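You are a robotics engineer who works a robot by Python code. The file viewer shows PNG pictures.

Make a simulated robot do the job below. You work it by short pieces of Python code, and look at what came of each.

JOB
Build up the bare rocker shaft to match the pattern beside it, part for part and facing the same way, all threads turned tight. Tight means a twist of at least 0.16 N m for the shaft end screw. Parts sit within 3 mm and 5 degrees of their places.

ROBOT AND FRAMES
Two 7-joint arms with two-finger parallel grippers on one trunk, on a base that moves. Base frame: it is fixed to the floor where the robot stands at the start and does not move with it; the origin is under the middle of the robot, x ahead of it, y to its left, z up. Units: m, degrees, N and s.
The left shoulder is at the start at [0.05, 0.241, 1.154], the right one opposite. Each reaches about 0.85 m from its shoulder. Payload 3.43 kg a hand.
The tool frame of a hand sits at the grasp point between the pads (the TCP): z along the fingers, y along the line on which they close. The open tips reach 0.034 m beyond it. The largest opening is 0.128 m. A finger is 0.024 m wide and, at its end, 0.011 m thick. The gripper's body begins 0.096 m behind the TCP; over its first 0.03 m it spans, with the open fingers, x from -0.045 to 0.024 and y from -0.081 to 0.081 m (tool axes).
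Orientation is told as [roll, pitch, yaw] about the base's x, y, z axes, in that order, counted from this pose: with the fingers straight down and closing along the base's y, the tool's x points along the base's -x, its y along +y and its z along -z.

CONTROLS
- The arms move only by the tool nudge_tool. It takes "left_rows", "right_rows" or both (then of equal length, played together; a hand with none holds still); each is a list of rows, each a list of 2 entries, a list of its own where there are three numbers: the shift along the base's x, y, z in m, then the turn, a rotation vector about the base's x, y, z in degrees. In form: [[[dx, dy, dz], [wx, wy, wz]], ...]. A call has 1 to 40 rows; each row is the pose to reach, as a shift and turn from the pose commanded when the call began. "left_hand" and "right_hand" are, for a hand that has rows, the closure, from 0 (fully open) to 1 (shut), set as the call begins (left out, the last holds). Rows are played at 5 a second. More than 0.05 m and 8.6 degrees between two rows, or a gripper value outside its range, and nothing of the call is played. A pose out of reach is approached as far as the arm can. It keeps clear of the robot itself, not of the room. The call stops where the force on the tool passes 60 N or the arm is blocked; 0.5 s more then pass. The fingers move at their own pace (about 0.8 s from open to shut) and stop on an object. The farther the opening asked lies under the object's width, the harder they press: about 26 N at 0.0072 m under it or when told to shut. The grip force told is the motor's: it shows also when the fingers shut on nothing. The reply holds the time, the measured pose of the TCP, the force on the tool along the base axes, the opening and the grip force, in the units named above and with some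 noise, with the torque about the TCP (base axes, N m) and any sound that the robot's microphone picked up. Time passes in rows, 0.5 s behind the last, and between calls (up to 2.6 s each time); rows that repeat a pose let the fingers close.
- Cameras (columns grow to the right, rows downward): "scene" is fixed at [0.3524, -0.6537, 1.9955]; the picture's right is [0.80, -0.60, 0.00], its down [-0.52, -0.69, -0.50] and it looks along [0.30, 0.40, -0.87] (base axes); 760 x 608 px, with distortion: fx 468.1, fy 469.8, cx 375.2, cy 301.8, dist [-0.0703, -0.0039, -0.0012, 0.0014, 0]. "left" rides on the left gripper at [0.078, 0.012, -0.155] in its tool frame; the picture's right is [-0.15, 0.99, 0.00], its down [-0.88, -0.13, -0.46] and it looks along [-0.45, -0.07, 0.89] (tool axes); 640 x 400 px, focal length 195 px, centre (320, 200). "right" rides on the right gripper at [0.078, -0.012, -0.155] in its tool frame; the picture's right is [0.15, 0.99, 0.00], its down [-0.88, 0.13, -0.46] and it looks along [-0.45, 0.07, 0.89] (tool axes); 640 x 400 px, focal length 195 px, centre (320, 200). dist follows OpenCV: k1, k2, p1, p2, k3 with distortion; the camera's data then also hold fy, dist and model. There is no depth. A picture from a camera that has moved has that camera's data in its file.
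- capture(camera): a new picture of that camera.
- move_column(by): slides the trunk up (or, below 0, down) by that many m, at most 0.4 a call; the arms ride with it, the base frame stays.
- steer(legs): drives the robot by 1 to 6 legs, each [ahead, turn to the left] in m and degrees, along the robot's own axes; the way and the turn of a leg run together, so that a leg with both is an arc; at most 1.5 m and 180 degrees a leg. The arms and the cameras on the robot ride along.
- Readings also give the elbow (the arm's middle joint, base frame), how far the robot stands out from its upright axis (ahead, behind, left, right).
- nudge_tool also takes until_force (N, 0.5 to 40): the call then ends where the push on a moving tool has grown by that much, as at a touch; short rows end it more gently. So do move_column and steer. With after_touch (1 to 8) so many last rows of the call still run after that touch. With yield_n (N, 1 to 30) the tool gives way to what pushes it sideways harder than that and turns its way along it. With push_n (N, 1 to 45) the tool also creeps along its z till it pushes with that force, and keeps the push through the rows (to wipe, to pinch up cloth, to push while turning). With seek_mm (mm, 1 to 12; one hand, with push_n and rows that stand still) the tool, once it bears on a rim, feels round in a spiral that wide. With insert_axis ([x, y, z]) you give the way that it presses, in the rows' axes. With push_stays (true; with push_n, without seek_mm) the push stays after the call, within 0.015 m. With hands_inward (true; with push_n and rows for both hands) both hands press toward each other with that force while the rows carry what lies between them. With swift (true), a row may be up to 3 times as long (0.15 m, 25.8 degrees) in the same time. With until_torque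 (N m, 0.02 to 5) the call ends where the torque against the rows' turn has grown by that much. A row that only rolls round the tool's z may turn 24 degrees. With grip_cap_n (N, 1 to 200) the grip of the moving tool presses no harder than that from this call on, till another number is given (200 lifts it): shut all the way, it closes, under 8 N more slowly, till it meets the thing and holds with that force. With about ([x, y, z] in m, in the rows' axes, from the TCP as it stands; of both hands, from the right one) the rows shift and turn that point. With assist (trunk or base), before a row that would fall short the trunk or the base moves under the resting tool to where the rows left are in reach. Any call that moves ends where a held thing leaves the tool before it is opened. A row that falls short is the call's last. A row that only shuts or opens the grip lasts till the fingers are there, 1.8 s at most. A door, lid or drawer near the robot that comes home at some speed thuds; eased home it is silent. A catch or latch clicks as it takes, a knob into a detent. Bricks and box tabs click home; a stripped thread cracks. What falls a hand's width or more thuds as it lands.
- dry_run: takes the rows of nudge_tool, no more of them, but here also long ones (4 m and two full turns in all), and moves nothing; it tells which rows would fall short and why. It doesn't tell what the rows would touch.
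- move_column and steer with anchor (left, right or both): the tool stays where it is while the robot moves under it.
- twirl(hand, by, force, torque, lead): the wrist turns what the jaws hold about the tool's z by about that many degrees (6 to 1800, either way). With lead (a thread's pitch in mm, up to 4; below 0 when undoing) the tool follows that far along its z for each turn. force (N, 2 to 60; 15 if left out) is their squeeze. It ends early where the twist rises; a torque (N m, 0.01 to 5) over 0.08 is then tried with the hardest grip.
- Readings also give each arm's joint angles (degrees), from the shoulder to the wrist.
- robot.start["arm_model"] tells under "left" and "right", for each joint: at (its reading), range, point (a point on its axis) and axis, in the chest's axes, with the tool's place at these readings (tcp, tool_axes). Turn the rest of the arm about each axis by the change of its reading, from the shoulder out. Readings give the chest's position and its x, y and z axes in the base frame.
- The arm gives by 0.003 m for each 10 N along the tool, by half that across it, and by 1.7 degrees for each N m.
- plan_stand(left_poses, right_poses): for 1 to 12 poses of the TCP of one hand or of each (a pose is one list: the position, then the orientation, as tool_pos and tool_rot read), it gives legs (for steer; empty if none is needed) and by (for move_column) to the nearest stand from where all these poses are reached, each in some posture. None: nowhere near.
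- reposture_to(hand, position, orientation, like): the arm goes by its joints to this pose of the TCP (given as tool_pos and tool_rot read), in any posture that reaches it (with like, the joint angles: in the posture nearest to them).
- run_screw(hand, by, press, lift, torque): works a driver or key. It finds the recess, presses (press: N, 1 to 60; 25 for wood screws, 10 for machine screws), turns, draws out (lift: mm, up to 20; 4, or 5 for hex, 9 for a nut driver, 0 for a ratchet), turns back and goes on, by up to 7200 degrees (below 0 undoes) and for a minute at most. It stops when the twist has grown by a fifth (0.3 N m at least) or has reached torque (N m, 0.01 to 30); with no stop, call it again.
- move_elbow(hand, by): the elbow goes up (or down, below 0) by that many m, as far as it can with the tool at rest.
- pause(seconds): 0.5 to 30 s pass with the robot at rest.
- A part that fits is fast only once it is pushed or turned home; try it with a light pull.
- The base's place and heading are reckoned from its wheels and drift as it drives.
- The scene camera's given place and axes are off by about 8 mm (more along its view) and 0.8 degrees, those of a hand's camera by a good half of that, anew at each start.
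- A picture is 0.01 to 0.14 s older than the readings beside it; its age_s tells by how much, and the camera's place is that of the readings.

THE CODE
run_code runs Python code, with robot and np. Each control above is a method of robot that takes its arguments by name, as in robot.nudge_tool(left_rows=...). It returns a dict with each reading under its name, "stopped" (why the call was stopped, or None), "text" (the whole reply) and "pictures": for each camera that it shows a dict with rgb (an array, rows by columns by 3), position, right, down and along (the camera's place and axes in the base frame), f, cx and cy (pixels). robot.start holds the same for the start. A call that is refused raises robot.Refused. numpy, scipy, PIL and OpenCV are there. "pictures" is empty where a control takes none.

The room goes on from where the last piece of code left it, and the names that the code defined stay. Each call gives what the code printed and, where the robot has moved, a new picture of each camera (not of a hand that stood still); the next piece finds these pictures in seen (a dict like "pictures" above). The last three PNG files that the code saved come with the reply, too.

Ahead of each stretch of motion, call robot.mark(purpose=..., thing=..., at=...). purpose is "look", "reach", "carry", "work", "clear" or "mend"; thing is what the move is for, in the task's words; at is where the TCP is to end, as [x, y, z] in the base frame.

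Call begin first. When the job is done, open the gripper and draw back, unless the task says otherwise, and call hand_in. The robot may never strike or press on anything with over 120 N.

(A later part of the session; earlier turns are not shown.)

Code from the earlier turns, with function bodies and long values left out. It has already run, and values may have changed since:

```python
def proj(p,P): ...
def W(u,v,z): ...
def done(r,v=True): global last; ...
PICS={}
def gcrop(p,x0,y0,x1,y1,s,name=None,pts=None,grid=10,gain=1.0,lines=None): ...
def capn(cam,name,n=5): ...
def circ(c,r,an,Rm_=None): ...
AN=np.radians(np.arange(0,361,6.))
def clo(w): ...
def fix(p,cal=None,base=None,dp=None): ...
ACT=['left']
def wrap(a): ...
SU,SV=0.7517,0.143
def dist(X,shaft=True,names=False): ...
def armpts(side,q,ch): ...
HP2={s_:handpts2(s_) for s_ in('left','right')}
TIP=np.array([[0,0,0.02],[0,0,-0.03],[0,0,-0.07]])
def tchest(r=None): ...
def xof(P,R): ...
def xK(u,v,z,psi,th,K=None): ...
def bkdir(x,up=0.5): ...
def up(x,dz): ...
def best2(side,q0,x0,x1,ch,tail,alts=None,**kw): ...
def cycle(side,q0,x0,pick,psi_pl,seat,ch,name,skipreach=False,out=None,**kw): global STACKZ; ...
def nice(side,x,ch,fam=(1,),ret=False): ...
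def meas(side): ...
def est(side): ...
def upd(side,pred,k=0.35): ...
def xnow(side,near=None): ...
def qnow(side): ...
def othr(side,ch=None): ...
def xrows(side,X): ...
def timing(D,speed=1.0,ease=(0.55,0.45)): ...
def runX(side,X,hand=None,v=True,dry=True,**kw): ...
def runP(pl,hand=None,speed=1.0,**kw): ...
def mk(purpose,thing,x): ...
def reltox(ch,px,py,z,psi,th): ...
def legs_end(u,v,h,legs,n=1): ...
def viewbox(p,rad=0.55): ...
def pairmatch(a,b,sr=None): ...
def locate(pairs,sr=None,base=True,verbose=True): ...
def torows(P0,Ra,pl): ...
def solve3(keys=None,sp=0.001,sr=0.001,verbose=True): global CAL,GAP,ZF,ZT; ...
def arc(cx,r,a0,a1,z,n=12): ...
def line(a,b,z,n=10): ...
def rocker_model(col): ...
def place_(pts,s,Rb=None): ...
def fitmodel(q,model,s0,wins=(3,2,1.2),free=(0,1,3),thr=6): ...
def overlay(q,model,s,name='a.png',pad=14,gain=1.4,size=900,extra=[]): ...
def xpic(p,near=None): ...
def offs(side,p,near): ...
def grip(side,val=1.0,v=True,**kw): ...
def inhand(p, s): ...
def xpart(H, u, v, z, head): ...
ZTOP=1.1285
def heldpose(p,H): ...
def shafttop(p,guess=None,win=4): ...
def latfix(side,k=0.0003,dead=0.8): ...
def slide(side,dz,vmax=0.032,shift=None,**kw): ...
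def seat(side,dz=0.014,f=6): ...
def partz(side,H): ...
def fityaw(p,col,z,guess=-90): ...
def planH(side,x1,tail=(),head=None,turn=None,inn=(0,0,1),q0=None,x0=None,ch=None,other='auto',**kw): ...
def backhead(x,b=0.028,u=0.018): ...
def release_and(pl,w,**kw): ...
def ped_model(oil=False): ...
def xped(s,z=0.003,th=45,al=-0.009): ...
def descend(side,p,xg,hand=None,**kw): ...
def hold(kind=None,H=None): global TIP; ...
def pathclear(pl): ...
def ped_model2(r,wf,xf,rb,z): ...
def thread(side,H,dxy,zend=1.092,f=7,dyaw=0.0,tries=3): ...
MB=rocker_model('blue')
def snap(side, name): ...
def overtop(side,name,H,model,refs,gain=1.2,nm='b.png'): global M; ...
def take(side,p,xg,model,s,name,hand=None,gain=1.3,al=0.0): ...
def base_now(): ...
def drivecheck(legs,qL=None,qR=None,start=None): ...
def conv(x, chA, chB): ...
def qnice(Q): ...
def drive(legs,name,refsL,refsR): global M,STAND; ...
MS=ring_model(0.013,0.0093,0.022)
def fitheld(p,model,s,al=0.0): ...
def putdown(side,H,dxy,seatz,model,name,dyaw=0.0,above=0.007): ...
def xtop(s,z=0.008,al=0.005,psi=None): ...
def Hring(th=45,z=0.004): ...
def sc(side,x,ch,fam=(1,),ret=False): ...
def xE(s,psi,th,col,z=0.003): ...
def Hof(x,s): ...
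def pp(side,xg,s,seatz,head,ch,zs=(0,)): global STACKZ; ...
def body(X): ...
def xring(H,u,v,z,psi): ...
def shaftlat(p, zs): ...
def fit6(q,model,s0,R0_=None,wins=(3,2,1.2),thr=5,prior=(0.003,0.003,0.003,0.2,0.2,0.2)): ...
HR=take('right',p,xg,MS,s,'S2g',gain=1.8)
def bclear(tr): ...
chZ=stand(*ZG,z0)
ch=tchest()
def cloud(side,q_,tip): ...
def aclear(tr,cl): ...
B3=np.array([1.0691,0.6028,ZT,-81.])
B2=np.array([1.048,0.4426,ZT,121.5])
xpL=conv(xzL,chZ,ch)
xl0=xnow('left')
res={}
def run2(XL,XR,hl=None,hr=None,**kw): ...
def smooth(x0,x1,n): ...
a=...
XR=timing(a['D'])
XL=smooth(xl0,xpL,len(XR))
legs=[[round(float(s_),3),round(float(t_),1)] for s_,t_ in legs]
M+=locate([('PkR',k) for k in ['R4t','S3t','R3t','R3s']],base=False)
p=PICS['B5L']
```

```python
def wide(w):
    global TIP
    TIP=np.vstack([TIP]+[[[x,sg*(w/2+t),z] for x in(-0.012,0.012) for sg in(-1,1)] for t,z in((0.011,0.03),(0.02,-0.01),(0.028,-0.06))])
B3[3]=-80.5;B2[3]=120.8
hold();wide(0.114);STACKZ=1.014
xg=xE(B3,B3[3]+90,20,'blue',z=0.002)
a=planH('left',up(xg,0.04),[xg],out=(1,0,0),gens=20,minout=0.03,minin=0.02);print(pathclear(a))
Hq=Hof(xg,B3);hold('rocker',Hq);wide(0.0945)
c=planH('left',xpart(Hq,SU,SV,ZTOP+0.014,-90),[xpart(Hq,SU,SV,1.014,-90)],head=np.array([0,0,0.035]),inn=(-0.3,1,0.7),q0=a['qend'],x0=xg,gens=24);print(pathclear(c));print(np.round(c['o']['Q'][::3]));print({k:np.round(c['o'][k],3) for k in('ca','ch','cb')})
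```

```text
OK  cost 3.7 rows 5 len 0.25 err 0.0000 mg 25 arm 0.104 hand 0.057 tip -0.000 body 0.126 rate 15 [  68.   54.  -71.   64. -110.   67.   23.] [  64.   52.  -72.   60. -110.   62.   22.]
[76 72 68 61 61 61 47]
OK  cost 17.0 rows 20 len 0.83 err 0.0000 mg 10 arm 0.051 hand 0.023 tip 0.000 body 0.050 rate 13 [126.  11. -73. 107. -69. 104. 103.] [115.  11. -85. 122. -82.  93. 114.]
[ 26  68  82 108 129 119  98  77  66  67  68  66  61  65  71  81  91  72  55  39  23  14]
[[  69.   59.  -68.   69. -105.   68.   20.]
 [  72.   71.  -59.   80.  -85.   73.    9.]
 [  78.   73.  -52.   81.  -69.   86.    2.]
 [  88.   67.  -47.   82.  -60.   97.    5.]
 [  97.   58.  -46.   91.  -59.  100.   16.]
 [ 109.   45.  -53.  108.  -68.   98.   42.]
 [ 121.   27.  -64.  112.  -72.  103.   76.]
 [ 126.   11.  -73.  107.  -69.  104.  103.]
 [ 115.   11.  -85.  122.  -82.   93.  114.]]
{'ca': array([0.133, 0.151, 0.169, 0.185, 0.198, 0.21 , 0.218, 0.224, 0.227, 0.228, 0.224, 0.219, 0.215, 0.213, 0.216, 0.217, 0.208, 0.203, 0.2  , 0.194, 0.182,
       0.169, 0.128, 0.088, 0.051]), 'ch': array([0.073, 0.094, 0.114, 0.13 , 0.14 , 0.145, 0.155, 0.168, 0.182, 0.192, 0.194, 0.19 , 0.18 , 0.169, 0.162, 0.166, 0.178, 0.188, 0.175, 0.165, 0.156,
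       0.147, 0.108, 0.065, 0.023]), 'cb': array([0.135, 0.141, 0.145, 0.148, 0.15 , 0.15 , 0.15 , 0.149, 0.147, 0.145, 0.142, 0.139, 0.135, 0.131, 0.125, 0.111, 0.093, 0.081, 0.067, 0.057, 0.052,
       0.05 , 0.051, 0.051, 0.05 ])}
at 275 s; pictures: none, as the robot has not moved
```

```python
hold();mk('reach','blue rocker',xg)
runP(a)
p=capn('left','B3h');M+=locate([('B3h',k) for k in ['BLh','RLh','B5L']],base=False)
s,e,n=fitmodel(fix(p),MB,B3,wins=(3,2,1.2));print(s,e,n);overlay(fix(p),MB,s)
print(xpic(p),xnow('left'),xE(s,s[3]+90,20,'blue',z=0.002))
```

```text
t 277.4 stopped: None
left [1.0604 0.5923 0.8393] [-0.2, 20.0, -153.3] F [ 0.3 -0.2  0.5] M [-0.01, -0.04, 0.01] w 0.1145 g 0.2 q [  68.   54.  -71.   65. -110.   67.   24.] el [0.68 0.62 1.09]
base [0.3576, 0.272, 13.9] chest z 1.1579 []
  q-pred [-0.  0.  0.  1. -0.  0.  1.]
{('B3h', 'BLh'): (35, 0.15), ('B3h', 'RLh'): (12, 0.28), ('B3h', 'B5L'): (17, 0.13)}
B3h [-1.1 -0.7 -0.2 -0.1 -0.1  2.4]
BASE [ 0.0074 -0.0008  0.0343]
[  1.0692   0.603    0.7613 -79.1435] 0.21 99
[ 1.0587  0.5929  0.8394  9.7058 19.9063 -0.1856] [ 1.0617  0.5927  0.8394  9.5304 19.983  -0.0669] [ 1.0628  0.5926  0.7994 10.8565 20.      0.    ]
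at 277 s; pictures: scene, left, a.png
```

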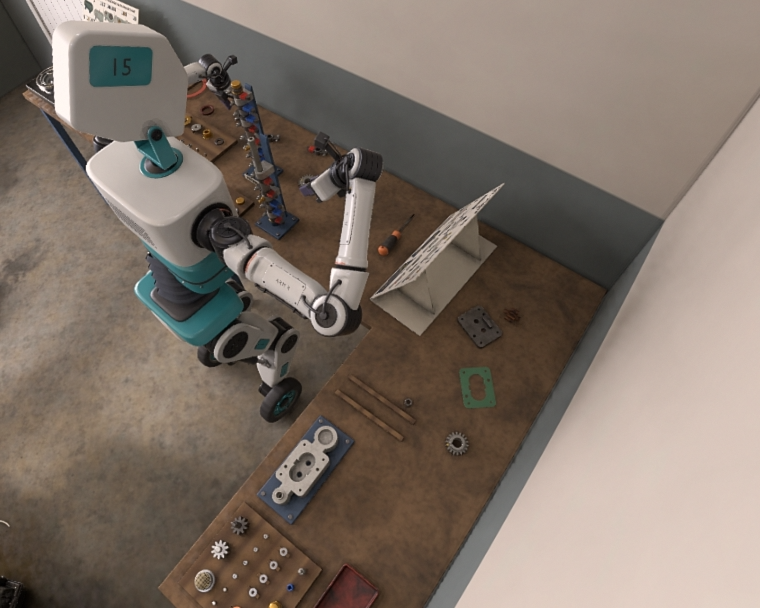

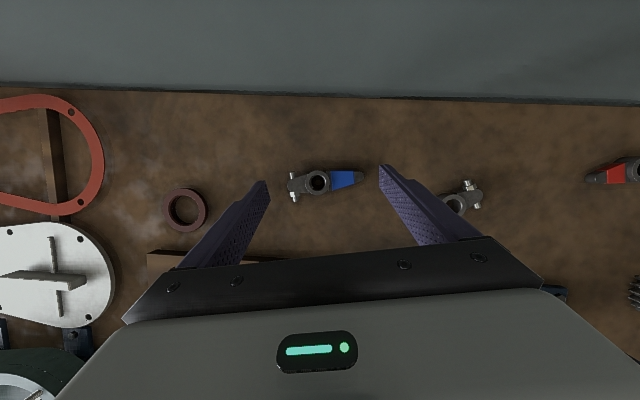

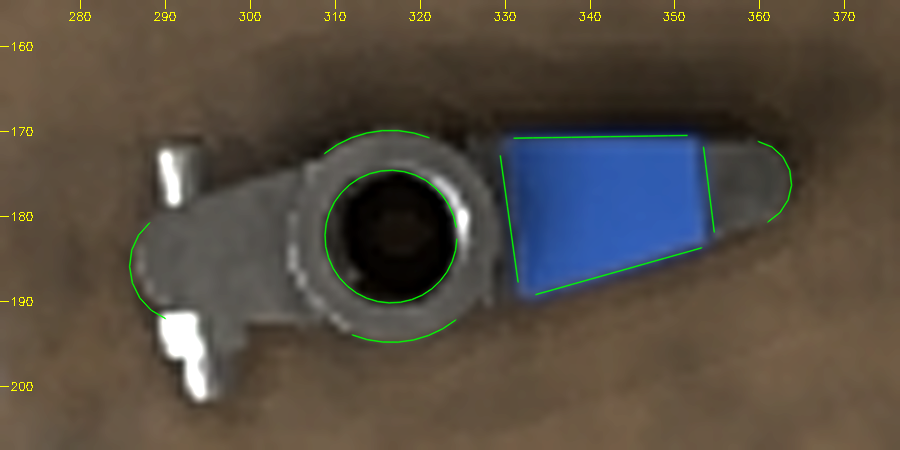

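```python
def takeE(side,p,xg,model,s,name,hand=None,gain=1.5):
    d=offs(side,p,xg[3]);descend(side,p,xg,hand=hand,v=False);grip(side)
    p=snap(side,name);g=np.array(s,float);g[:2]+=d[:2]
    s1,e,n=fitmodel(fix(p),model,g,wins=(3,2,1.5,1.2));overlay(fix(p),model,s1,gain=gain)
    H=inhand(p,s1);print('held',s1,e,n,'in tool',H[0],'planned',Hof(xg,s)[0],'yaw-psi',round(wrap(s1[3]-xpic(p)[3]),1));return H
xg=xE(s,s[3]+90,20,'blue',z=0.002)
HL=takeE('left',p,xg,MB,s,'B3g')
hold('rocker',HL);wide(0.0945)
xt=xpart(HL,SU,SV,ZTOP+0.014,-90);xs=xpart(HL,SU,SV,1.014,-90)
pl=planH('left',xt,[xs],head=np.array([0,0,0.035]),inn=(-0.3,1,0.7),gens=32,N=64);print(pathclear(pl));print(np.round(timing(pl['D']),3))
```

```text
t 279.9 stopped: None
left [1.0655 0.5919 0.7999] [0.1, 20.2, -152.3] F [-0.4  0.7  0.9] M [-0.02, -0.01, 0.03] w 0.0931 g 26.2 q [  64.   51.  -71.   60. -111.   62.   23.] el [0.69 0.61 1.07]
base [0.3576, 0.272, 13.9] chest z 1.1579 []
held [  1.0707   0.6029   0.7613 -79.172 ] 0.29 91 in tool [-0.0066 -0.0094  0.0379] planned [-0.0053 -0.009   0.0386] yaw-psi -89.8
OK  cost 16.7 rows 19 len 0.82 err 0.0000 mg 11 arm 0.050 hand 0.023 tip 0.000 body 0.046 rate 15 [126.  11. -74. 107. -69. 104. 103.] [115.  11. -85. 122. -82.  93. 114.]
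[ 26  70  88 112 121 111 100  82  62  60  59  65  67  63  69  81  82  59  40  23  14]
[[  1.066   0.592   0.824  10.666  20.1    -0.018]
 [  1.06    0.59    0.868   8.354  20.933   0.061]
 [  1.048   0.585   0.911   3.891  22.566   0.455]
 [  1.033   0.577   0.952  -1.156  24.329   1.146]
 [  1.017   0.568   0.993  -6.504  26.113   2.089]
 [  1.      0.557   1.033 -12.031  27.861   3.277]
 [  0.981   0.544   1.071 -17.606  29.529   4.674]
 [  0.961   0.528   1.108 -23.101  31.069   6.252]
 [  0.94    0.509   1.142 -28.329  32.413   7.97 ]
 [  0.917   0.487   1.174 -33.069  33.497   9.747]
 [  0.894   0.46    1.201 -36.968  34.212  11.466]
 [  0.869   0.43    1.223 -39.612  34.452  12.948]
 [  0.845   0.396   1.239 -40.56   34.122  13.968]
 [  0.822   0.359   1.247 -39.462  33.176  14.296]
 [  0.801   0.319   1.248 -36.187  31.636  13.758]
 [  0.783   0.279   1.242 -30.82   29.586  12.269]
 [  0.768   0.24    1.231 -23.914  27.232   9.943]
 [  0.757   0.207   1.219 -16.849  24.998   7.281]
 [  0.75    0.177   1.205  -9.823  22.895   4.414]
 [  0.745   0.149   1.19   -2.851  20.898   1.348]
 [  0.745   0.134   1.18   -0.18   20.124   0.038]]
at 280 s; pictures: scene, left, a.png
```

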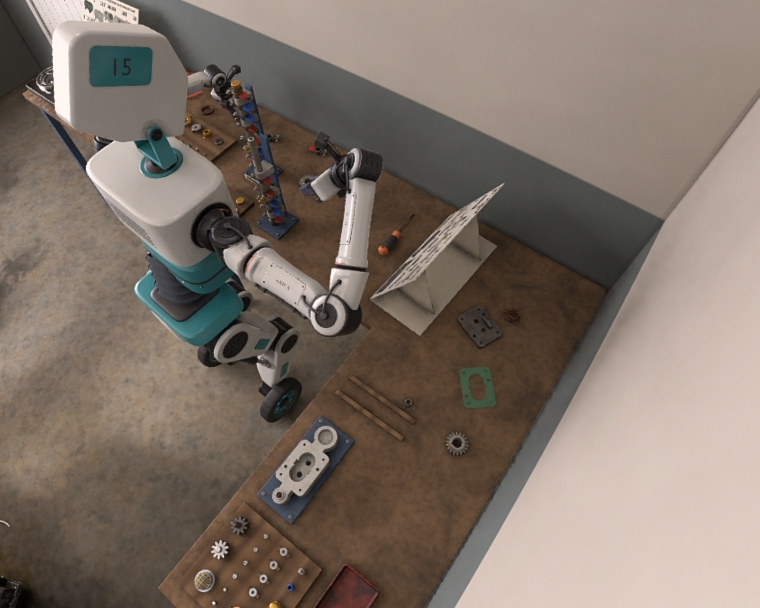

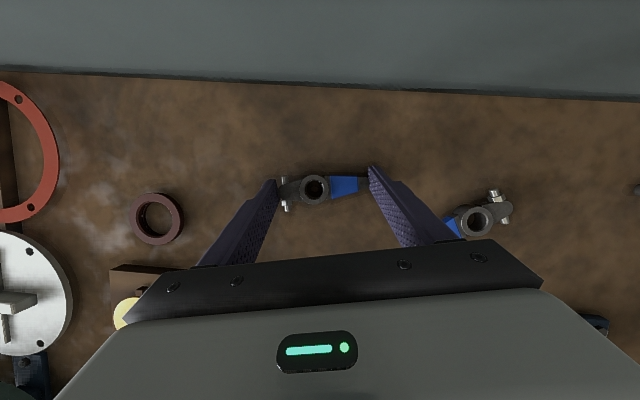

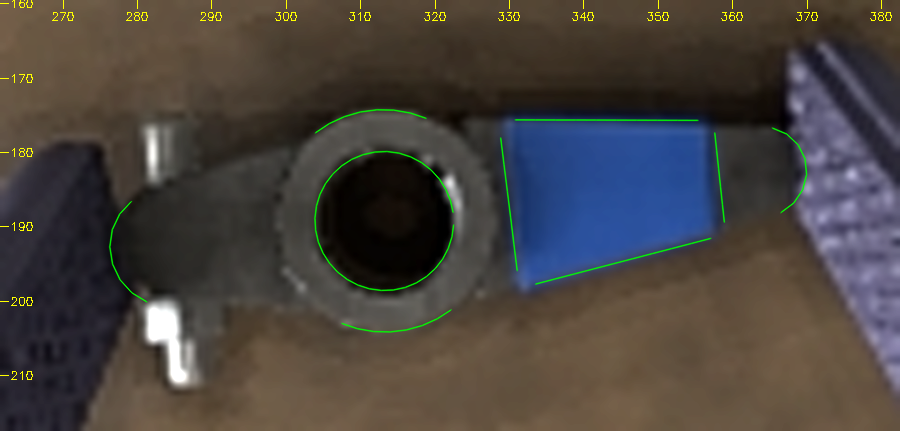

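```python
mk('carry','blue rocker',xs)
runP(pl)
p,s0,s1=overtop('left','B3t',HL,MB,['W1t','P4t','O7t','P1t','B5L'])
q=fix(p);s0,Rp=heldpose(p,HL);P,w,e,n,L=fit6(q,MB,s0,Rp,wins=(2,1.5,1.2));print('6d',P,w,e,n)
ex=[proj(q,circ(W(SU,SV,ZTOP),0.0049,AN)),proj(q,circ(W(SU,SV,ZTOP),0.0068,AN))]
overlay(q,MB[:1],s0,'a.png',extra=ex,gain=1.4,pad=8);print(partz('left',HL),shafttop(p,win=3))
```

```text
t 284.6 stopped: None
left [0.7478 0.1327 1.1816] [0.3, 20.1, -162.9] F [ 0.1  0.3 -1.9] M [-0.01, 0.02, -0.03] w 0.0931 g 25.3 q [131.  13. -79. 106. -66.  99. 100.] el [0.72 0.43 1.36]
base [0.3576, 0.272, 13.9] chest z 1.158 []
  q-pred [ 5.  2. -5. -0.  3. -5. -3.]
{('B3t', 'W1t'): (159, 0.16), ('B3t', 'P4t'): (163, 0.18), ('B3t', 'O7t'): (174, 0.16), ('B3t', 'P1t'): (197, 0.16), ('B3t', 'B5L'): (30, 0.16)}
B3t [-0.7  0.8  0.1  1.1 -0.4  1.6]
BASE [ 0.0074 -0.0008  0.0343]
part [  0.7526   0.1425   1.1423 -89.9677] refit [  0.7525   0.1429   1.1423 -89.6455] 0.46 87
6d [0.7521 0.1436 1.1455] [4.0023 1.8905 0.1579] 0.43 83
[  0.7524   0.1425   1.1426 -90.0085] (array([0.7493, 0.1445, 1.1285]), np.float64(0.005), 0.18, 53)
at 285 s; pictures: scene, left, b.png, a.png
```

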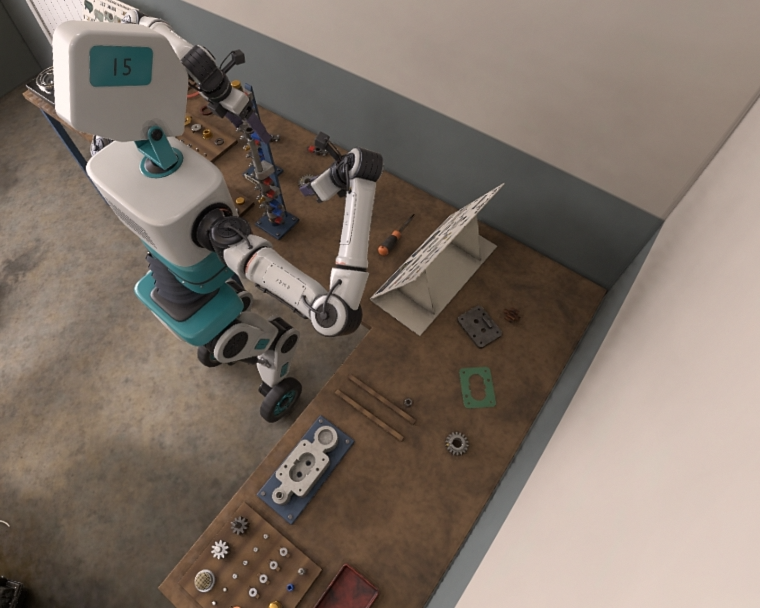

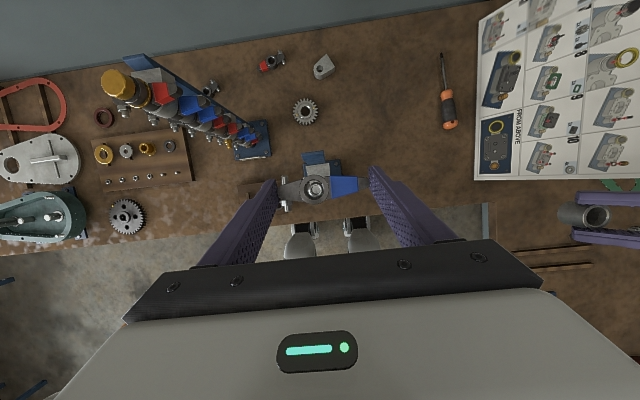

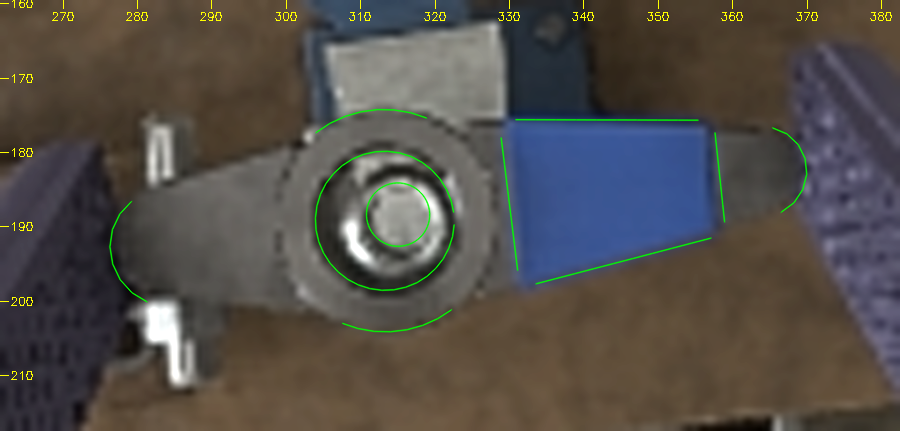

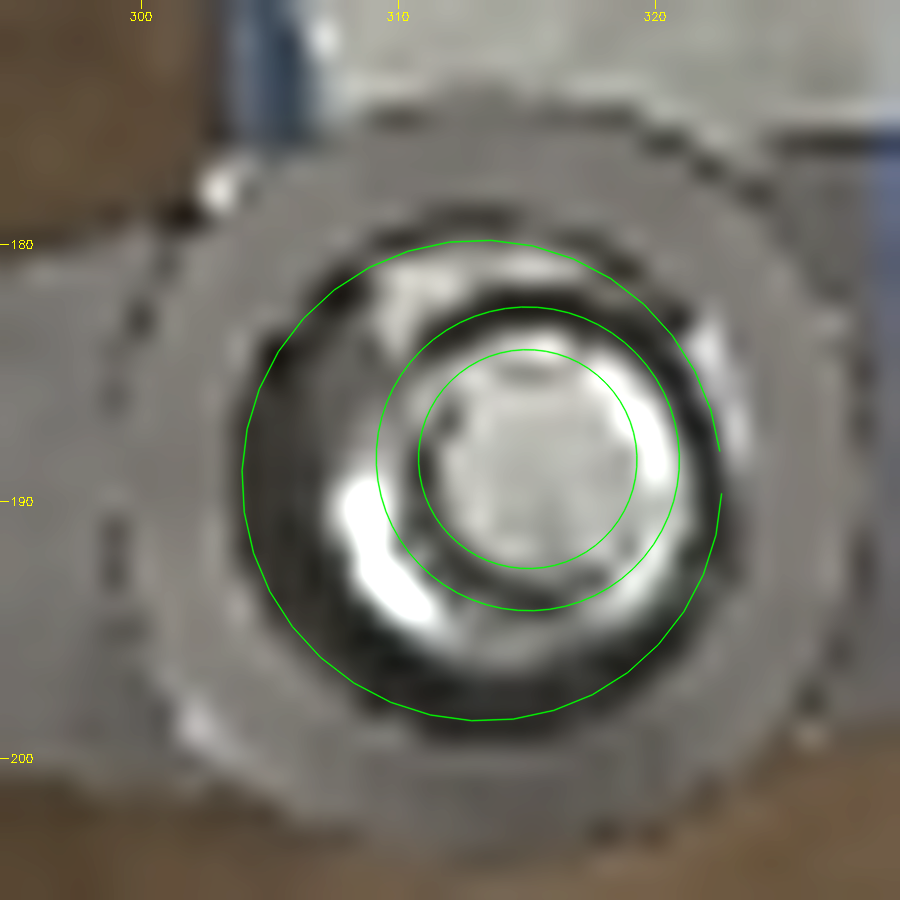

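```python
def putE(side,H,dxy,seatz,model,name,dyaw=0.0,above=0.007,f=5.5):
    ok=thread(side,H,dxy,dyaw=dyaw,zend=max(1.098,seatz+above),f=f,tries=2)
    p=snap(side,name+'v');s0,Rp=heldpose(p,H);overlay(fix(p),model,s0);print(ok,s0)
    if ok:
        dz=partz(side,H)[2]-seatz-above
        if dz>0.004:slide(side,dz)
        seat(side,0.016);print('seated',partz(side,H))
        p=snap(side,name+'s');s0,Rp=heldpose(p,H);overlay(fix(p),model,s0,'b.png',pad=25)
    return ok,p
ok,p=putE('left',HL,[-0.0028,0.0013],1.014,MB,'B3')
```

```text
t 287.3 stopped: stopped in row 9 (left hand): the force on the tool changed by as much as was asked; the commanded pose now lies on the row's line, as far along as the tool got
left [0.7438 0.1342 1.1369] [0.6, 20.2, -162.9] F [ 2.  -2.6 -3.4] M [-0.07, -0.06, -0.08] w 0.0931 g 26.3 q [128.  13. -82. 113. -69.  94. 105.] el [0.73 0.43 1.35]
base [0.3576, 0.272, 13.9] chest z 1.158 []
   part [  0.7501   0.1428   1.0991 -90.1348]
t 287.6 stopped: None
left [0.7439 0.1342 1.137 ] [0.4, 20.1, -163.0] F [ 0.8 -2.4 -2.8] M [-0.02, 0.01, -0.05] w 0.0931 g 25.5 q [128.  13. -82. 113. -69.  94. 105.] el [0.73 0.43 1.35]
base [0.3576, 0.272, 13.9] chest z 1.158 []
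   part [  0.7508   0.1424   1.0984 -90.1452]
True [  0.7508   0.1425   1.0984 -90.1753]
t 288.8 stopped: None
left [0.7439 0.1343 1.0603] [0.3, 20.0, -163.1] F [ 2.2 -0.8 -1.7] M [0.03, -0.07, -0.02] w 0.0931 g 26.4 q [122.  12. -89. 121. -78.  87. 112.] el [0.75 0.42 1.32]
base [0.3576, 0.272, 13.9] chest z 1.158 []
t 290.1 stopped: stopped in row 4 (left hand): the force on the tool changed by as much as was asked; the commanded pose now lies on the row's line, as far along as the tool got
left [0.7439 0.1335 1.052 ] [0.2, 19.9, -163.1] F [ 0.4  0.1 -3.2] M [-0.04, -0.02, 0.06] w 0.0931 g 25.9 q [121.  12. -90. 122. -79.  87. 112.] el [0.75 0.42 1.32]
base [0.3576, 0.272, 13.9] chest z 1.1579 []
seated [  0.7508   0.1429   1.0139 -90.1534]
at 290 s; pictures: scene, left, a.png, b.png
```

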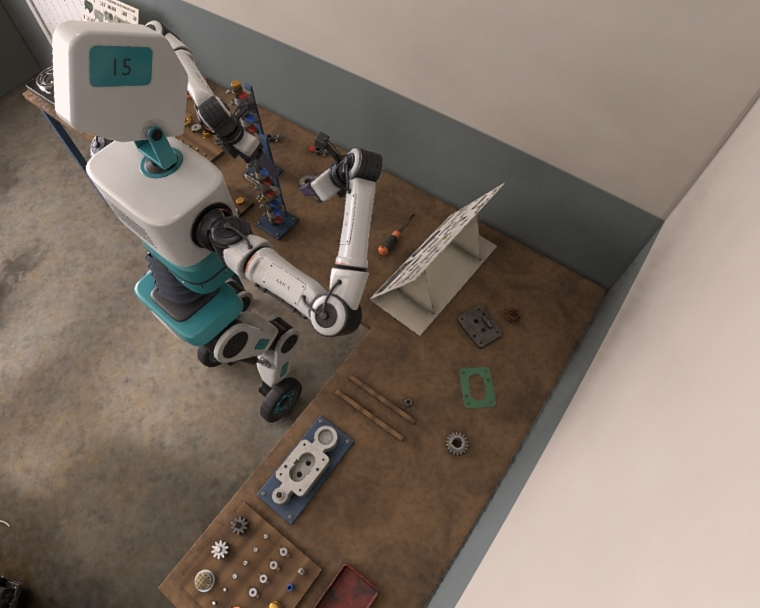

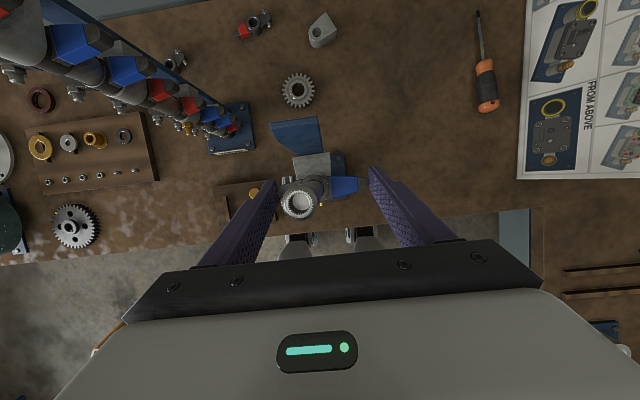

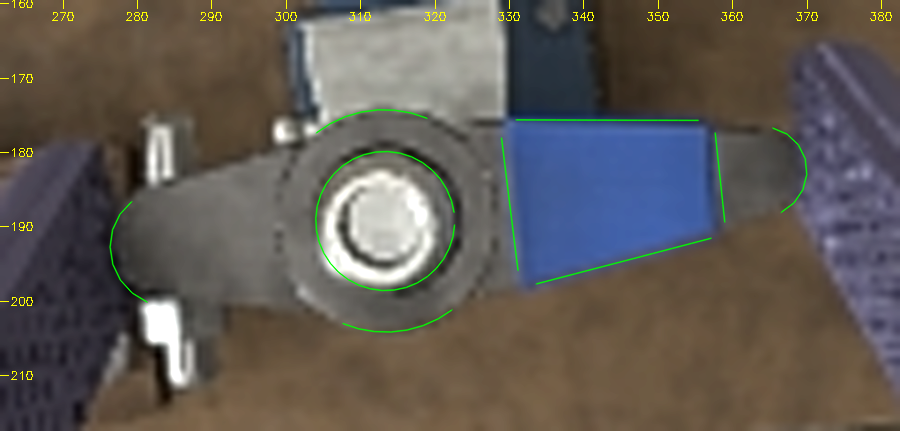

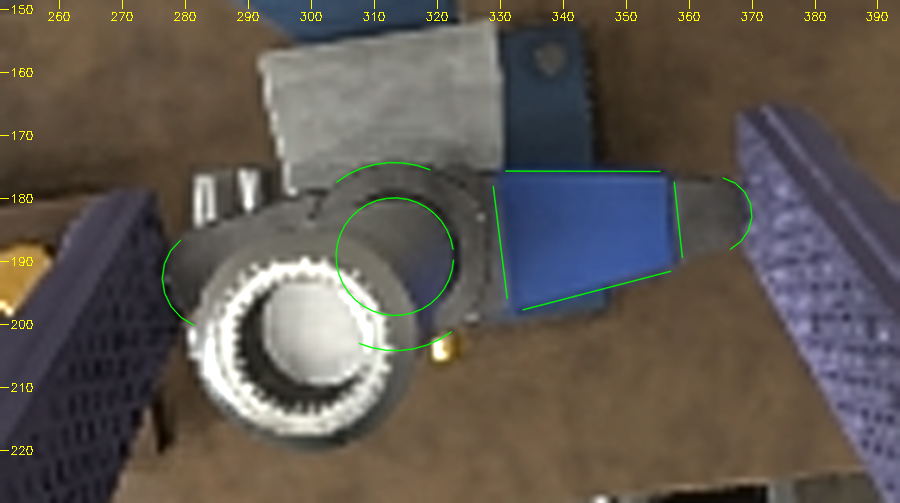

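```python
def wideonly(w):
    global TIP
    TIP=np.zeros((0,3));wide(w)
R14={}
for th in(4,9):
    wideonly(0.114);STACKZ=1.0
    xg=xE(B2,B2[3]-90,th,'blue',z=0.002)
    a=planH('left',up(xg,0.04),[xg],head=np.array([-0.012,0,0.045]),inn=(0,0.4,1),gens=26,N=64);print(pathclear(a));R14[th]=a
    print({k:np.round(a['o'][k][-8:],3) for k in('ca','ch','mg')})
    Hq=Hof(xg,B2);hold('rocker',Hq);wide(0.0945);STACKZ=1.054
    c=planH('left',xpart(Hq,SU,SV,ZTOP+0.014,-90),[xpart(Hq,SU,SV,1.054,-90)],head=np.array([0,0,0.035]),inn=(-0.1,1,0.7),q0=a['qend'],x0=xg,gens=20);print(pathclear(c))
hold()
```

```text
OK  cost 14.5 rows 17 len 0.78 err 0.0000 mg 19 arm 0.040 hand 0.032 tip -0.005 body 0.049 rate 7 [  86.   37. -100.   60.  -90.   76.   57.] [  82.   35. -100.   56.  -91.   71.   56.]
[46 52 55 56 73 69 67 57 63 60 62 63 78 92 88 85 83 76 45 43]
{'ca': array([0.062, 0.047, 0.043, 0.048, 0.044, 0.043, 0.041, 0.04 ]), 'ch': array([0.038, 0.043, 0.043, 0.04 , 0.037, 0.034, 0.032, 0.032]), 'mg': array([28.352, 29.777, 31.341, 33.049, 34.907, 36.968, 39.41 , 43.524])}
BAD cost 163.7 rows 25 len 0.85 err 0.2702 mg 0 arm 0.051 hand 0.035 tip 0.000 body -0.019 rate 18 [ 120.  -23. -147.    2.  -18.  115.  172.] [ 108.  -23. -147.    2.  -19.  115.  172.]
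BAD cost 28.9 rows 28 len 0.72 err 0.0000 mg 1 arm 0.040 hand 0.032 tip 0.000 body 0.046 rate 7 [112.   8. -67.  90. -61. 114. -84.] [103.  12. -73. 101. -68. 106. -82.]
[26 61 90 92 95 85 73 68 70 70 75 77 78 81 84 87 91 93 95 96 95 83 74 68 62 55 44 30 19 14]
OK  cost 19.8 rows 17 len 0.80 err 0.0000 mg 19 arm 0.028 hand 0.041 tip -0.005 body 0.054 rate 7 [  87.   40. -101.   67.  -96.   73.   64.] [  83.   38. -102.   64.  -97.   68.   63.]
[47 53 55 62 75 74 75 67 67 72 79 81 74 68 65 66 69 75 45 43]
{'ca': array([0.064, 0.048, 0.04 , 0.037, 0.031, 0.032, 0.03 , 0.028]), 'ch': array([0.046, 0.042, 0.041, 0.041, 0.042, 0.044, 0.046, 0.046]), 'mg': array([31.194, 32.61 , 34.06 , 35.609, 37.359, 39.504, 42.326, 45.124])}
BAD cost 173.2 rows 19 len 0.83 err 0.1864 mg 0 arm 0.025 hand 0.045 tip 0.000 body -0.031 rate 16 [ 170.   -7. -147.   97.   14.   75.  172.] [ 170.  -16. -147.  120.   38.   42.  172.]
BAD cost 33.8 rows 28 len 0.74 err 0.0000 mg 0 arm 0.034 hand 0.043 tip 0.000 body 0.045 rate 8 [112.   8. -68.  86. -58. 115. -86.] [103.  12. -73.  97. -65. 107. -84.]
[ 26  60  88  89  91  90  81  78  68  67  63  69  82  97 111 117 105  95  87  82  75  65  56  50  46  42  33  26  18  14]
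at 290 s; pictures: none, as the robot has not moved
```

```python
wideonly(0.114);STACKZ=1.0
xg=xE(B2,B2[3]-90,6,'blue',z=0.002)
cand=[planH('left',up(xg,0.04),[xg],head=np.array([-0.012,0,0.045]),inn=i_,gens=36,N=64,seed=k) for k,i_ in enumerate([(0,0.4,1),(0,1,0.8)])]
a=min(cand,key=lambda r:r['cost']);print(pathclear(a));X=timing(a['D']);print(np.round(X,3))
print({k:np.round(a['o'][k],3) for k in('ca','ch','cb')});print(np.round(a['o']['EL'][::3],2))
ch=tchest();sh,el,wr,P,R=armpts('left',a['qend'],ch);hp=P[0]+HP2['left']@R[0].T;print({k:round(v.min(),3) for k,v in dist(hp,names=True).items()},el,wr)
```

```text
OK  cost 15.9 rows 17 len 0.79 err 0.0000 mg 20 arm 0.035 hand 0.037 tip -0.005 body 0.050 rate 7 [  86.   38. -100.   63.  -92.   75.   60.] [  82.   37. -101.   60.  -93.   70.   59.]
OK  cost 16.5 rows 17 len 0.80 err 0.0000 mg 16 arm 0.035 hand 0.037 tip -0.006 body 0.043 rate 7 [  87.   38. -102.   63.  -91.   74.   60.] [  83.   36. -102.   60.  -92.   70.   59.]
[47 52 55 57 71 67 66 59 67 70 73 76 83 76 73 72 73 76 46 43]
[[ 0.738  0.134  1.075 -0.333 19.865  0.215]
 [ 0.738  0.137  1.117  0.152 20.128  1.005]
 [ 0.765  0.148  1.15   0.39  21.439  3.431]
 [ 0.796  0.161  1.178  0.52  22.796  5.965]
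 [ 0.831  0.176  1.201  0.737 24.018  8.442]
 [ 0.867  0.193  1.218  1.146 25.004 10.768]
 [ 0.904  0.213  1.229  1.855 25.635 12.816]
 [ 0.941  0.237  1.232  2.983 25.766 14.407]
 [ 0.976  0.262  1.223  4.624 25.25  15.299]
 [ 1.004  0.289  1.203  6.723 24.1   15.376]
 [ 1.025  0.314  1.174  9.121 22.476 14.719]
 [ 1.04   0.338  1.14  11.666 20.574 13.52 ]
 [ 1.049  0.36   1.103 14.268 18.537 11.966]
 [ 1.054  0.38   1.064 16.889 16.446 10.185]
 [ 1.055  0.399  1.024 19.512 14.347  8.257]
 [ 1.055  0.416  0.984 22.129 12.272  6.241]
 [ 1.052  0.431  0.943 24.735 10.249  4.195]
 [ 1.048  0.443  0.901 27.319  8.315  2.189]
 [ 1.043  0.451  0.858 29.827  6.57   0.424]
 [ 1.041  0.449  0.838 30.8    6.     0.   ]]
{'ca': array([0.119, 0.137, 0.156, 0.175, 0.194, 0.21 , 0.202, 0.194, 0.183, 0.168, 0.151, 0.133, 0.114, 0.096, 0.082, 0.064, 0.049, 0.043, 0.045, 0.041, 0.039,
       0.036, 0.035]), 'ch': array([0.098, 0.11 , 0.122, 0.139, 0.156, 0.154, 0.144, 0.135, 0.126, 0.112, 0.098, 0.086, 0.076, 0.063, 0.047, 0.044, 0.047, 0.044, 0.042, 0.039, 0.038,
       0.037, 0.037]), 'cb': array([0.05 , 0.065, 0.072, 0.078, 0.083, 0.087, 0.091, 0.093, 0.096, 0.098, 0.1  , 0.102, 0.104, 0.106, 0.108, 0.109, 0.109, 0.11 , 0.11 , 0.109, 0.107,
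       0.104, 0.101])}
[[0.73 0.44 1.34]
 [0.72 0.49 1.33]
 [0.72 0.52 1.31]
 [0.73 0.54 1.28]
 [0.73 0.56 1.25]
 [0.74 0.57 1.22]
 [0.74 0.57 1.18]
 [0.75 0.55 1.14]]
{'table': np.float64(0.129), 'wall': np.float64(0.037), 'pattern': np.float64(0.061), 'card': np.float64(0.678), 'tray2': np.float64(0.088), 'gearbox': np.float64(0.374), 'pump': np.float64(1.025), 'shaft': np.float64(0.295)} [[0.7535 0.5468 1.1177]] [[1.02   0.4364 1.0331]]
at 290 s; pictures: none, as the robot has not moved
```

```python
hold();mk('reach','blue rocker',xg)
release_and(a,0.114)
p=capn('left','B2h');M+=locate([('B2h',k) for k in ['BLh','B3h','B5L','B3t']],base=False)
s,e,n=fitmodel(fix(p),MB,B2,wins=(3,2,1.2));print(s,e,n);overlay(fix(p),MB,s)
print(xpic(p),xnow('left'),xE(s,s[3]-90,6,'blue',z=0.002))
```

```text
t 295.2 stopped: None
left [1.0421 0.4478 0.8376] [-0.1, 6.3, -131.7] F [0.2 0.  0.4] M [-0.01, -0.01, 0.01] w 0.1143 g 0.0 q [ 85.  38. -99.  63. -94.  75.  60.] el [0.75 0.55 1.13]
base [0.3576, 0.272, 13.9] chest z 1.1583 []
  q-pred [-1. -0.  1. -0. -1.  0.  0.]
{('B2h', 'BLh'): (22, 0.16), ('B2h', 'B3h'): (25, 0.17), ('B2h', 'B5L'): (10, 0.27), ('B2h', 'B3t'): (33, 0.25)}
B2h [-0.8 -0.5  0.6 -0.3 -0.3  1.6]
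BASE [ 0.0074 -0.0008  0.0343]
[  1.048    0.443    0.7613 119.5533] 0.3 95
[ 1.0404  0.4479  0.8369 31.1619  6.2664 -0.0615] [ 1.0414  0.4487  0.8379 30.908   6.0996 -0.0323] [ 1.0414  0.4496  0.7984 29.5533  6.      0.    ]
at 295 s; pictures: scene, left, a.png
```

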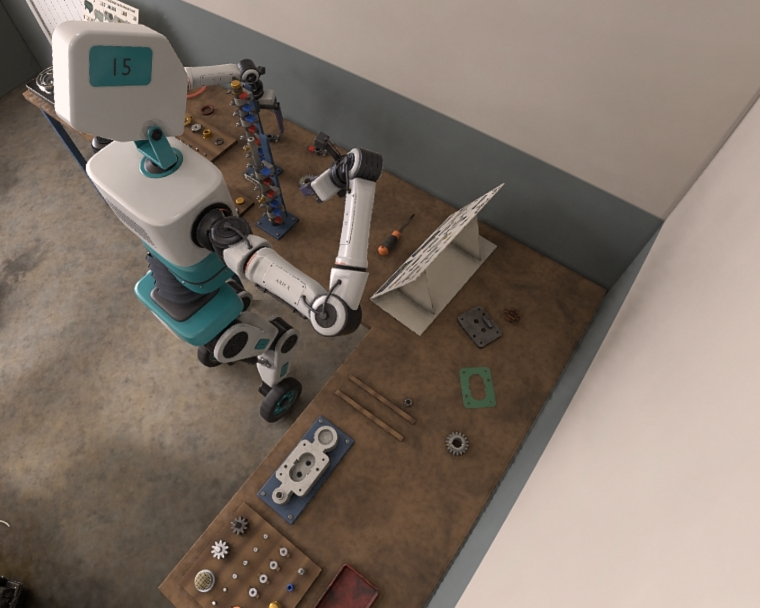

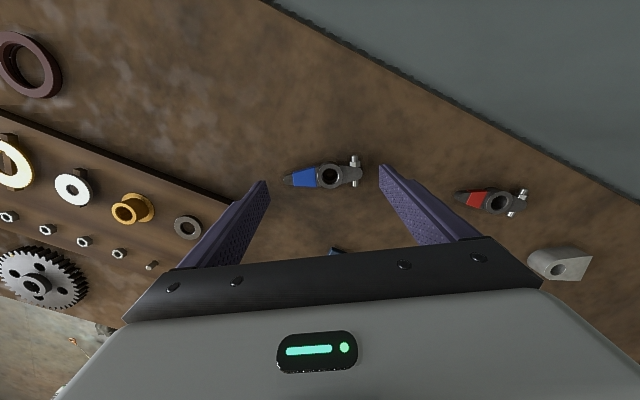

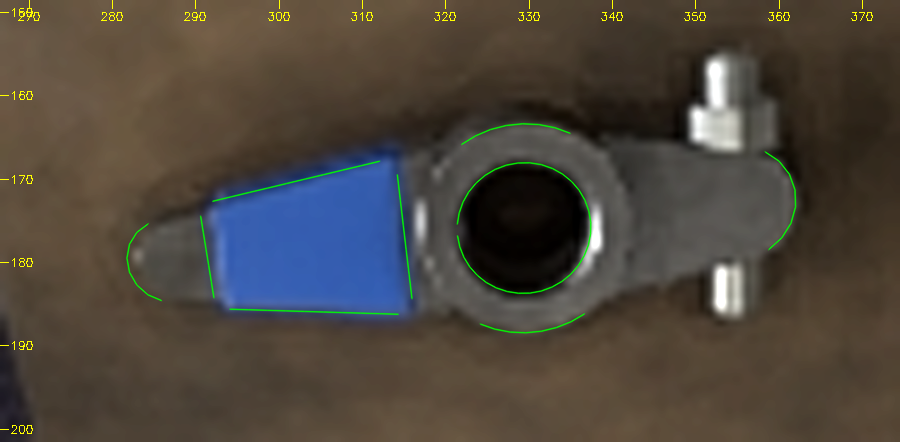

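```python
xg=xE(s,s[3]-90,6,'blue',z=0.002)
HL=takeE('left',p,xg,MB,s,'B2g')
hold('ring',HR);STACKZ=1.032
xt=xring(HR,0.7510,0.1432,ZTOP+0.014,90);xs=xring(HR,0.7510,0.1432,1.032,90)
pl=planH('right',xt,[xs],out=(0.2,1,0.1),inn=(0,-1,0.35),gens=24,minout=0.02);print(pathclear(pl));print(np.round(pl['o']['Q'][::4]));print({k:np.round(pl['o'][k][-6:],3) for k in('ca','ch','cb','mg')})
```

```text
t 297.6 stopped: None
left [1.0431 0.45   0.8007] [-0.1, 6.1, -133.1] F [ 0.4 -0.  -0.7] M [0.03, 0.0, 0.01] w 0.0935 g 25.4 q [ 81.  36. -99.  59. -94.  71.  57.] el [0.75 0.55 1.12]
base [0.3576, 0.272, 13.9] chest z 1.1582 []
held [  1.0485   0.4438   0.7613 120.3686] 0.22 84 in tool [-0.0018  0.0087  0.0383] planned [-0.0014  0.009   0.0371] yaw-psi 90.7
OK  cost 4.2 rows 6 len 0.28 err 0.0000 mg 16 arm 0.089 hand 0.060 tip -0.000 body 0.094 rate 11 [100.  43. -63. 118. -58.  71. -10.] [ 88.  48. -71. 128. -71.  60. -13.]
[205 174 149 110  74  43  23  14]
[[ 89.  90. -51. 117. -35.  93. -44.]
 [ 90.  79. -52. 118. -38.  91. -36.]
 [ 91.  70. -53. 118. -40.  86. -29.]
 [ 93.  61. -55. 118. -42.  81. -23.]
 [ 96.  53. -57. 118. -47.  76. -17.]
 [100.  45. -62. 118. -56.  72. -11.]]
{'ca': array([0.147, 0.154, 0.162, 0.16 , 0.119, 0.089]), 'ch': array([0.169, 0.158, 0.147, 0.135, 0.096, 0.06 ]), 'cb': array([0.098, 0.099, 0.099, 0.099, 0.101, 0.104]), 'mg': array([26.102, 26.063, 25.946, 25.839, 19.973, 15.988])}
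at 298 s; pictures: scene, left, a.png
```

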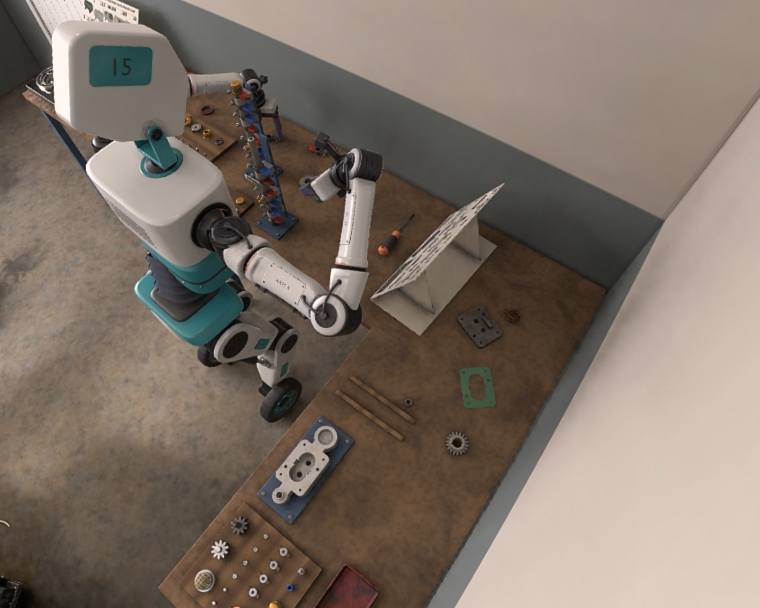

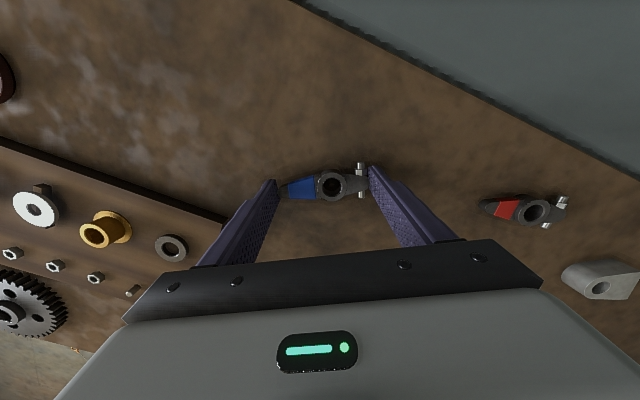

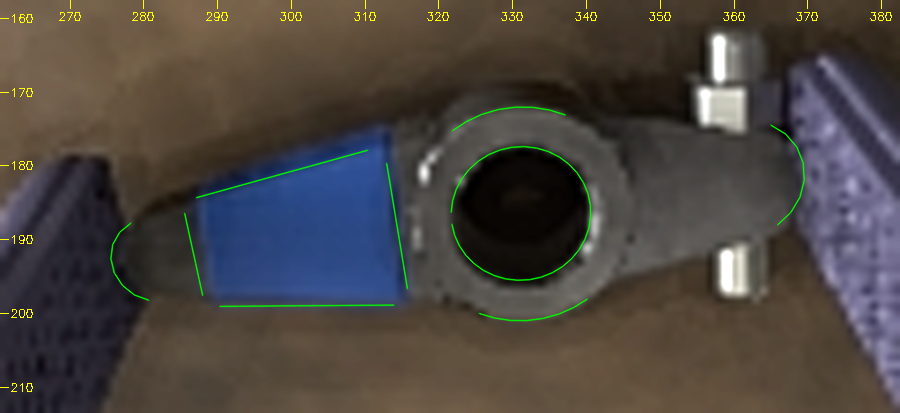

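```python
mk('carry','short spacer',xs)
runP(pl)
p,s0,s1=overtop('right','S2t',HR,MS,['R4t','S1t','S3t','R3t'])
q=fix(p);ex=[proj(q,circ(W(SU,SV,ZTOP),0.0049,AN)),proj(q,circ(W(SU,SV,ZTOP),0.0068,AN)),proj(q,circ(W(*s0[:3]),0.013,AN))]
overlay(q,MS,s0,'a.png',extra=ex,gain=1.4,pad=14);print(partz('right',HR));print(shaftlat(p,[1.1,1.09,1.08,1.07,1.06]))
```

```text
t 299.7 stopped: None
right [0.7516 0.1253 1.1766] [-0.1, 45.2, -72.9] F [-0.1  0.   0.3] M [0.03, 0.0, 0.01] w 0.0248 g 25.9 q [ 99.  43. -62. 119. -58.  71. -10.] el [ 0.68 -0.3   1.21]
base [0.3576, 0.272, 13.9] chest z 1.1604 []
  q-pred [-1.  1.  1.  0. -0.  0. -0.]
{('S2t', 'R4t'): (47, 0.13), ('S2t', 'S1t'): (49, 0.12), ('S2t', 'S3t'): (74, 0.1), ('S2t', 'R3t'): (74, 0.11)}
S2t [-0.  -0.2 -0.4 -0.1 -0.3  0.7]
BASE [ 0.0074 -0.0008  0.0343]
part [ 0.7521  0.1407  1.1401 94.9324] refit [  0.7523   0.1409   1.1401 101.8924] 0.21 71
[ 0.7512  0.1422  1.142  94.947 ]
(array([ 1.  , -0.05]), [(np.float64(-10.0), np.float64(9.0)), (np.float64(-8.5), np.float64(8.8)), (np.float64(-8.5), np.float64(9.3)), (np.float64(-10.0), np.float64(10.2)), (np.float64(-10.5), np.float64(11.0))])
at 300 s; pictures: scene, right, b.png, a.png
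```

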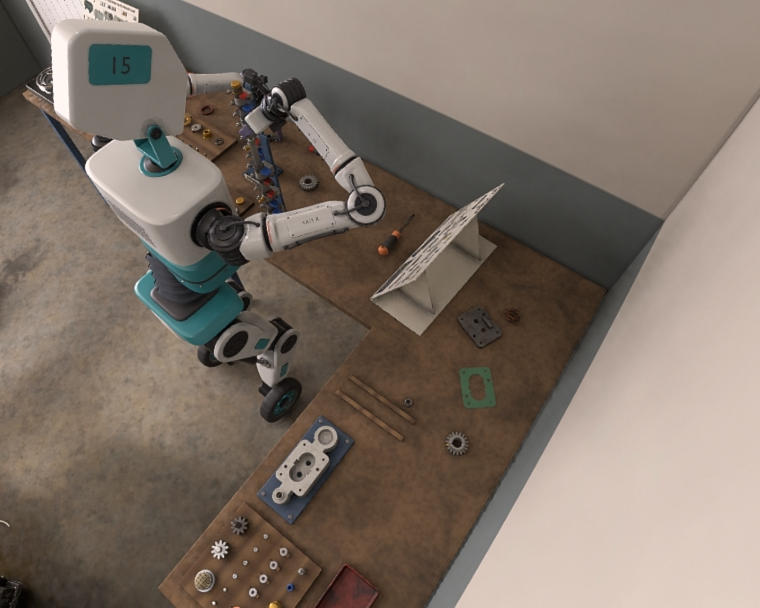

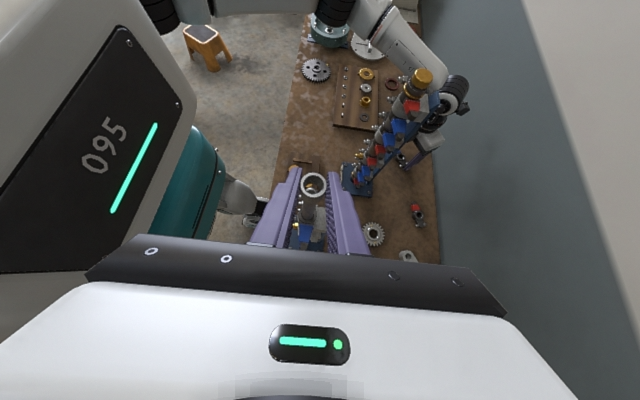

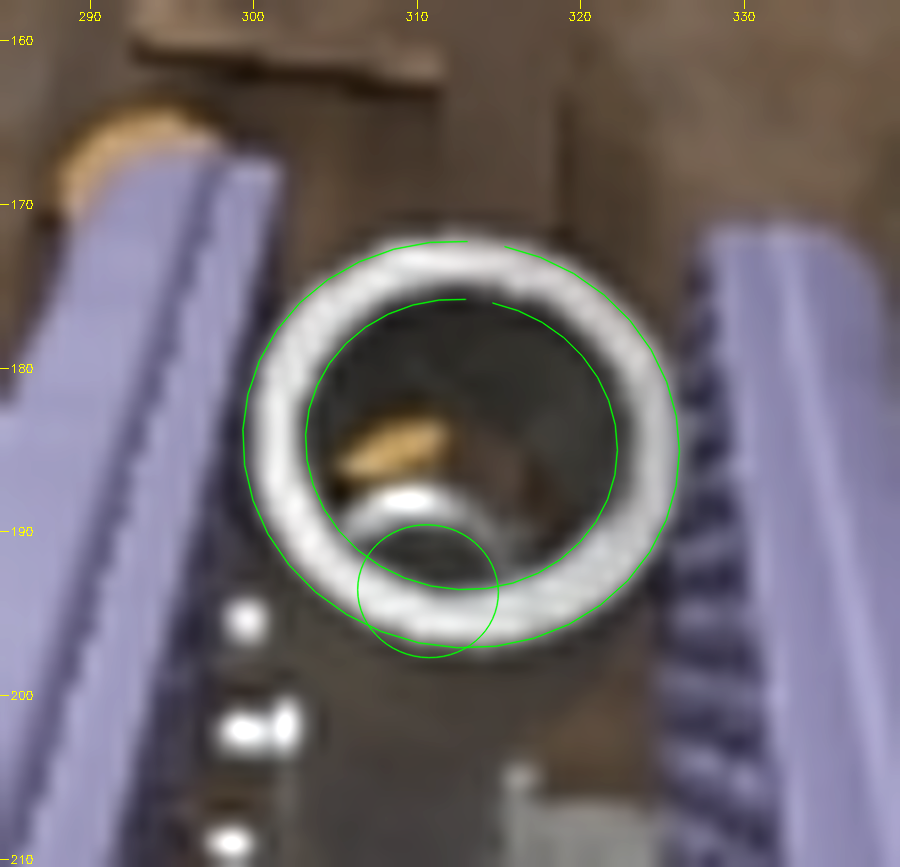

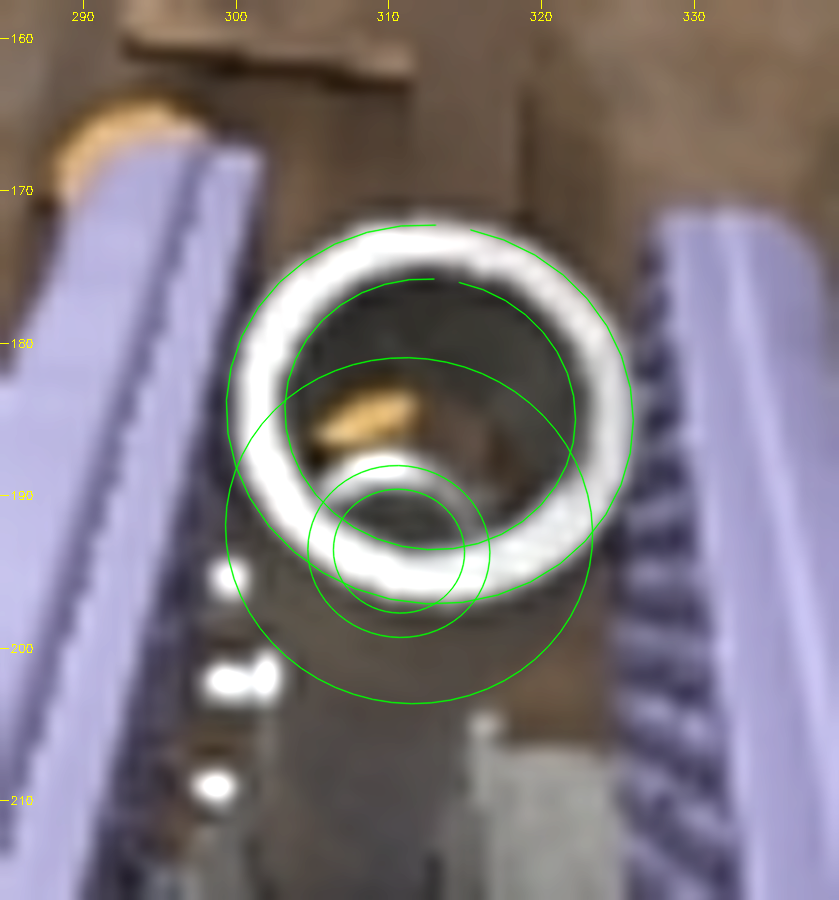

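```python
ok,p=putdown('right',HR,[-0.0008,0.0021],1.032,MS,'S2')
```

```text
t 301.3 stopped: stopped in row 6 (right hand): the force on the tool changed by as much as was asked; the commanded pose now lies on the row's line, as far along as the tool got
right [0.7514 0.13   1.1642] [0.1, 45.1, -72.8] F [ 0.3 -2.5 -0.6] M [-0.04, -0.03, -0.03] w 0.0248 g 25.8 q [ 97.  43. -63. 120. -60.  70. -10.] el [ 0.69 -0.3   1.2 ]
base [0.3576, 0.272, 13.9] chest z 1.1604 []
   part [ 0.7513  0.1445  1.1279 94.932 ]
False [ 0.7513  0.1445  1.1279 94.9374]
at 301 s; pictures: scene, right, a.png
```

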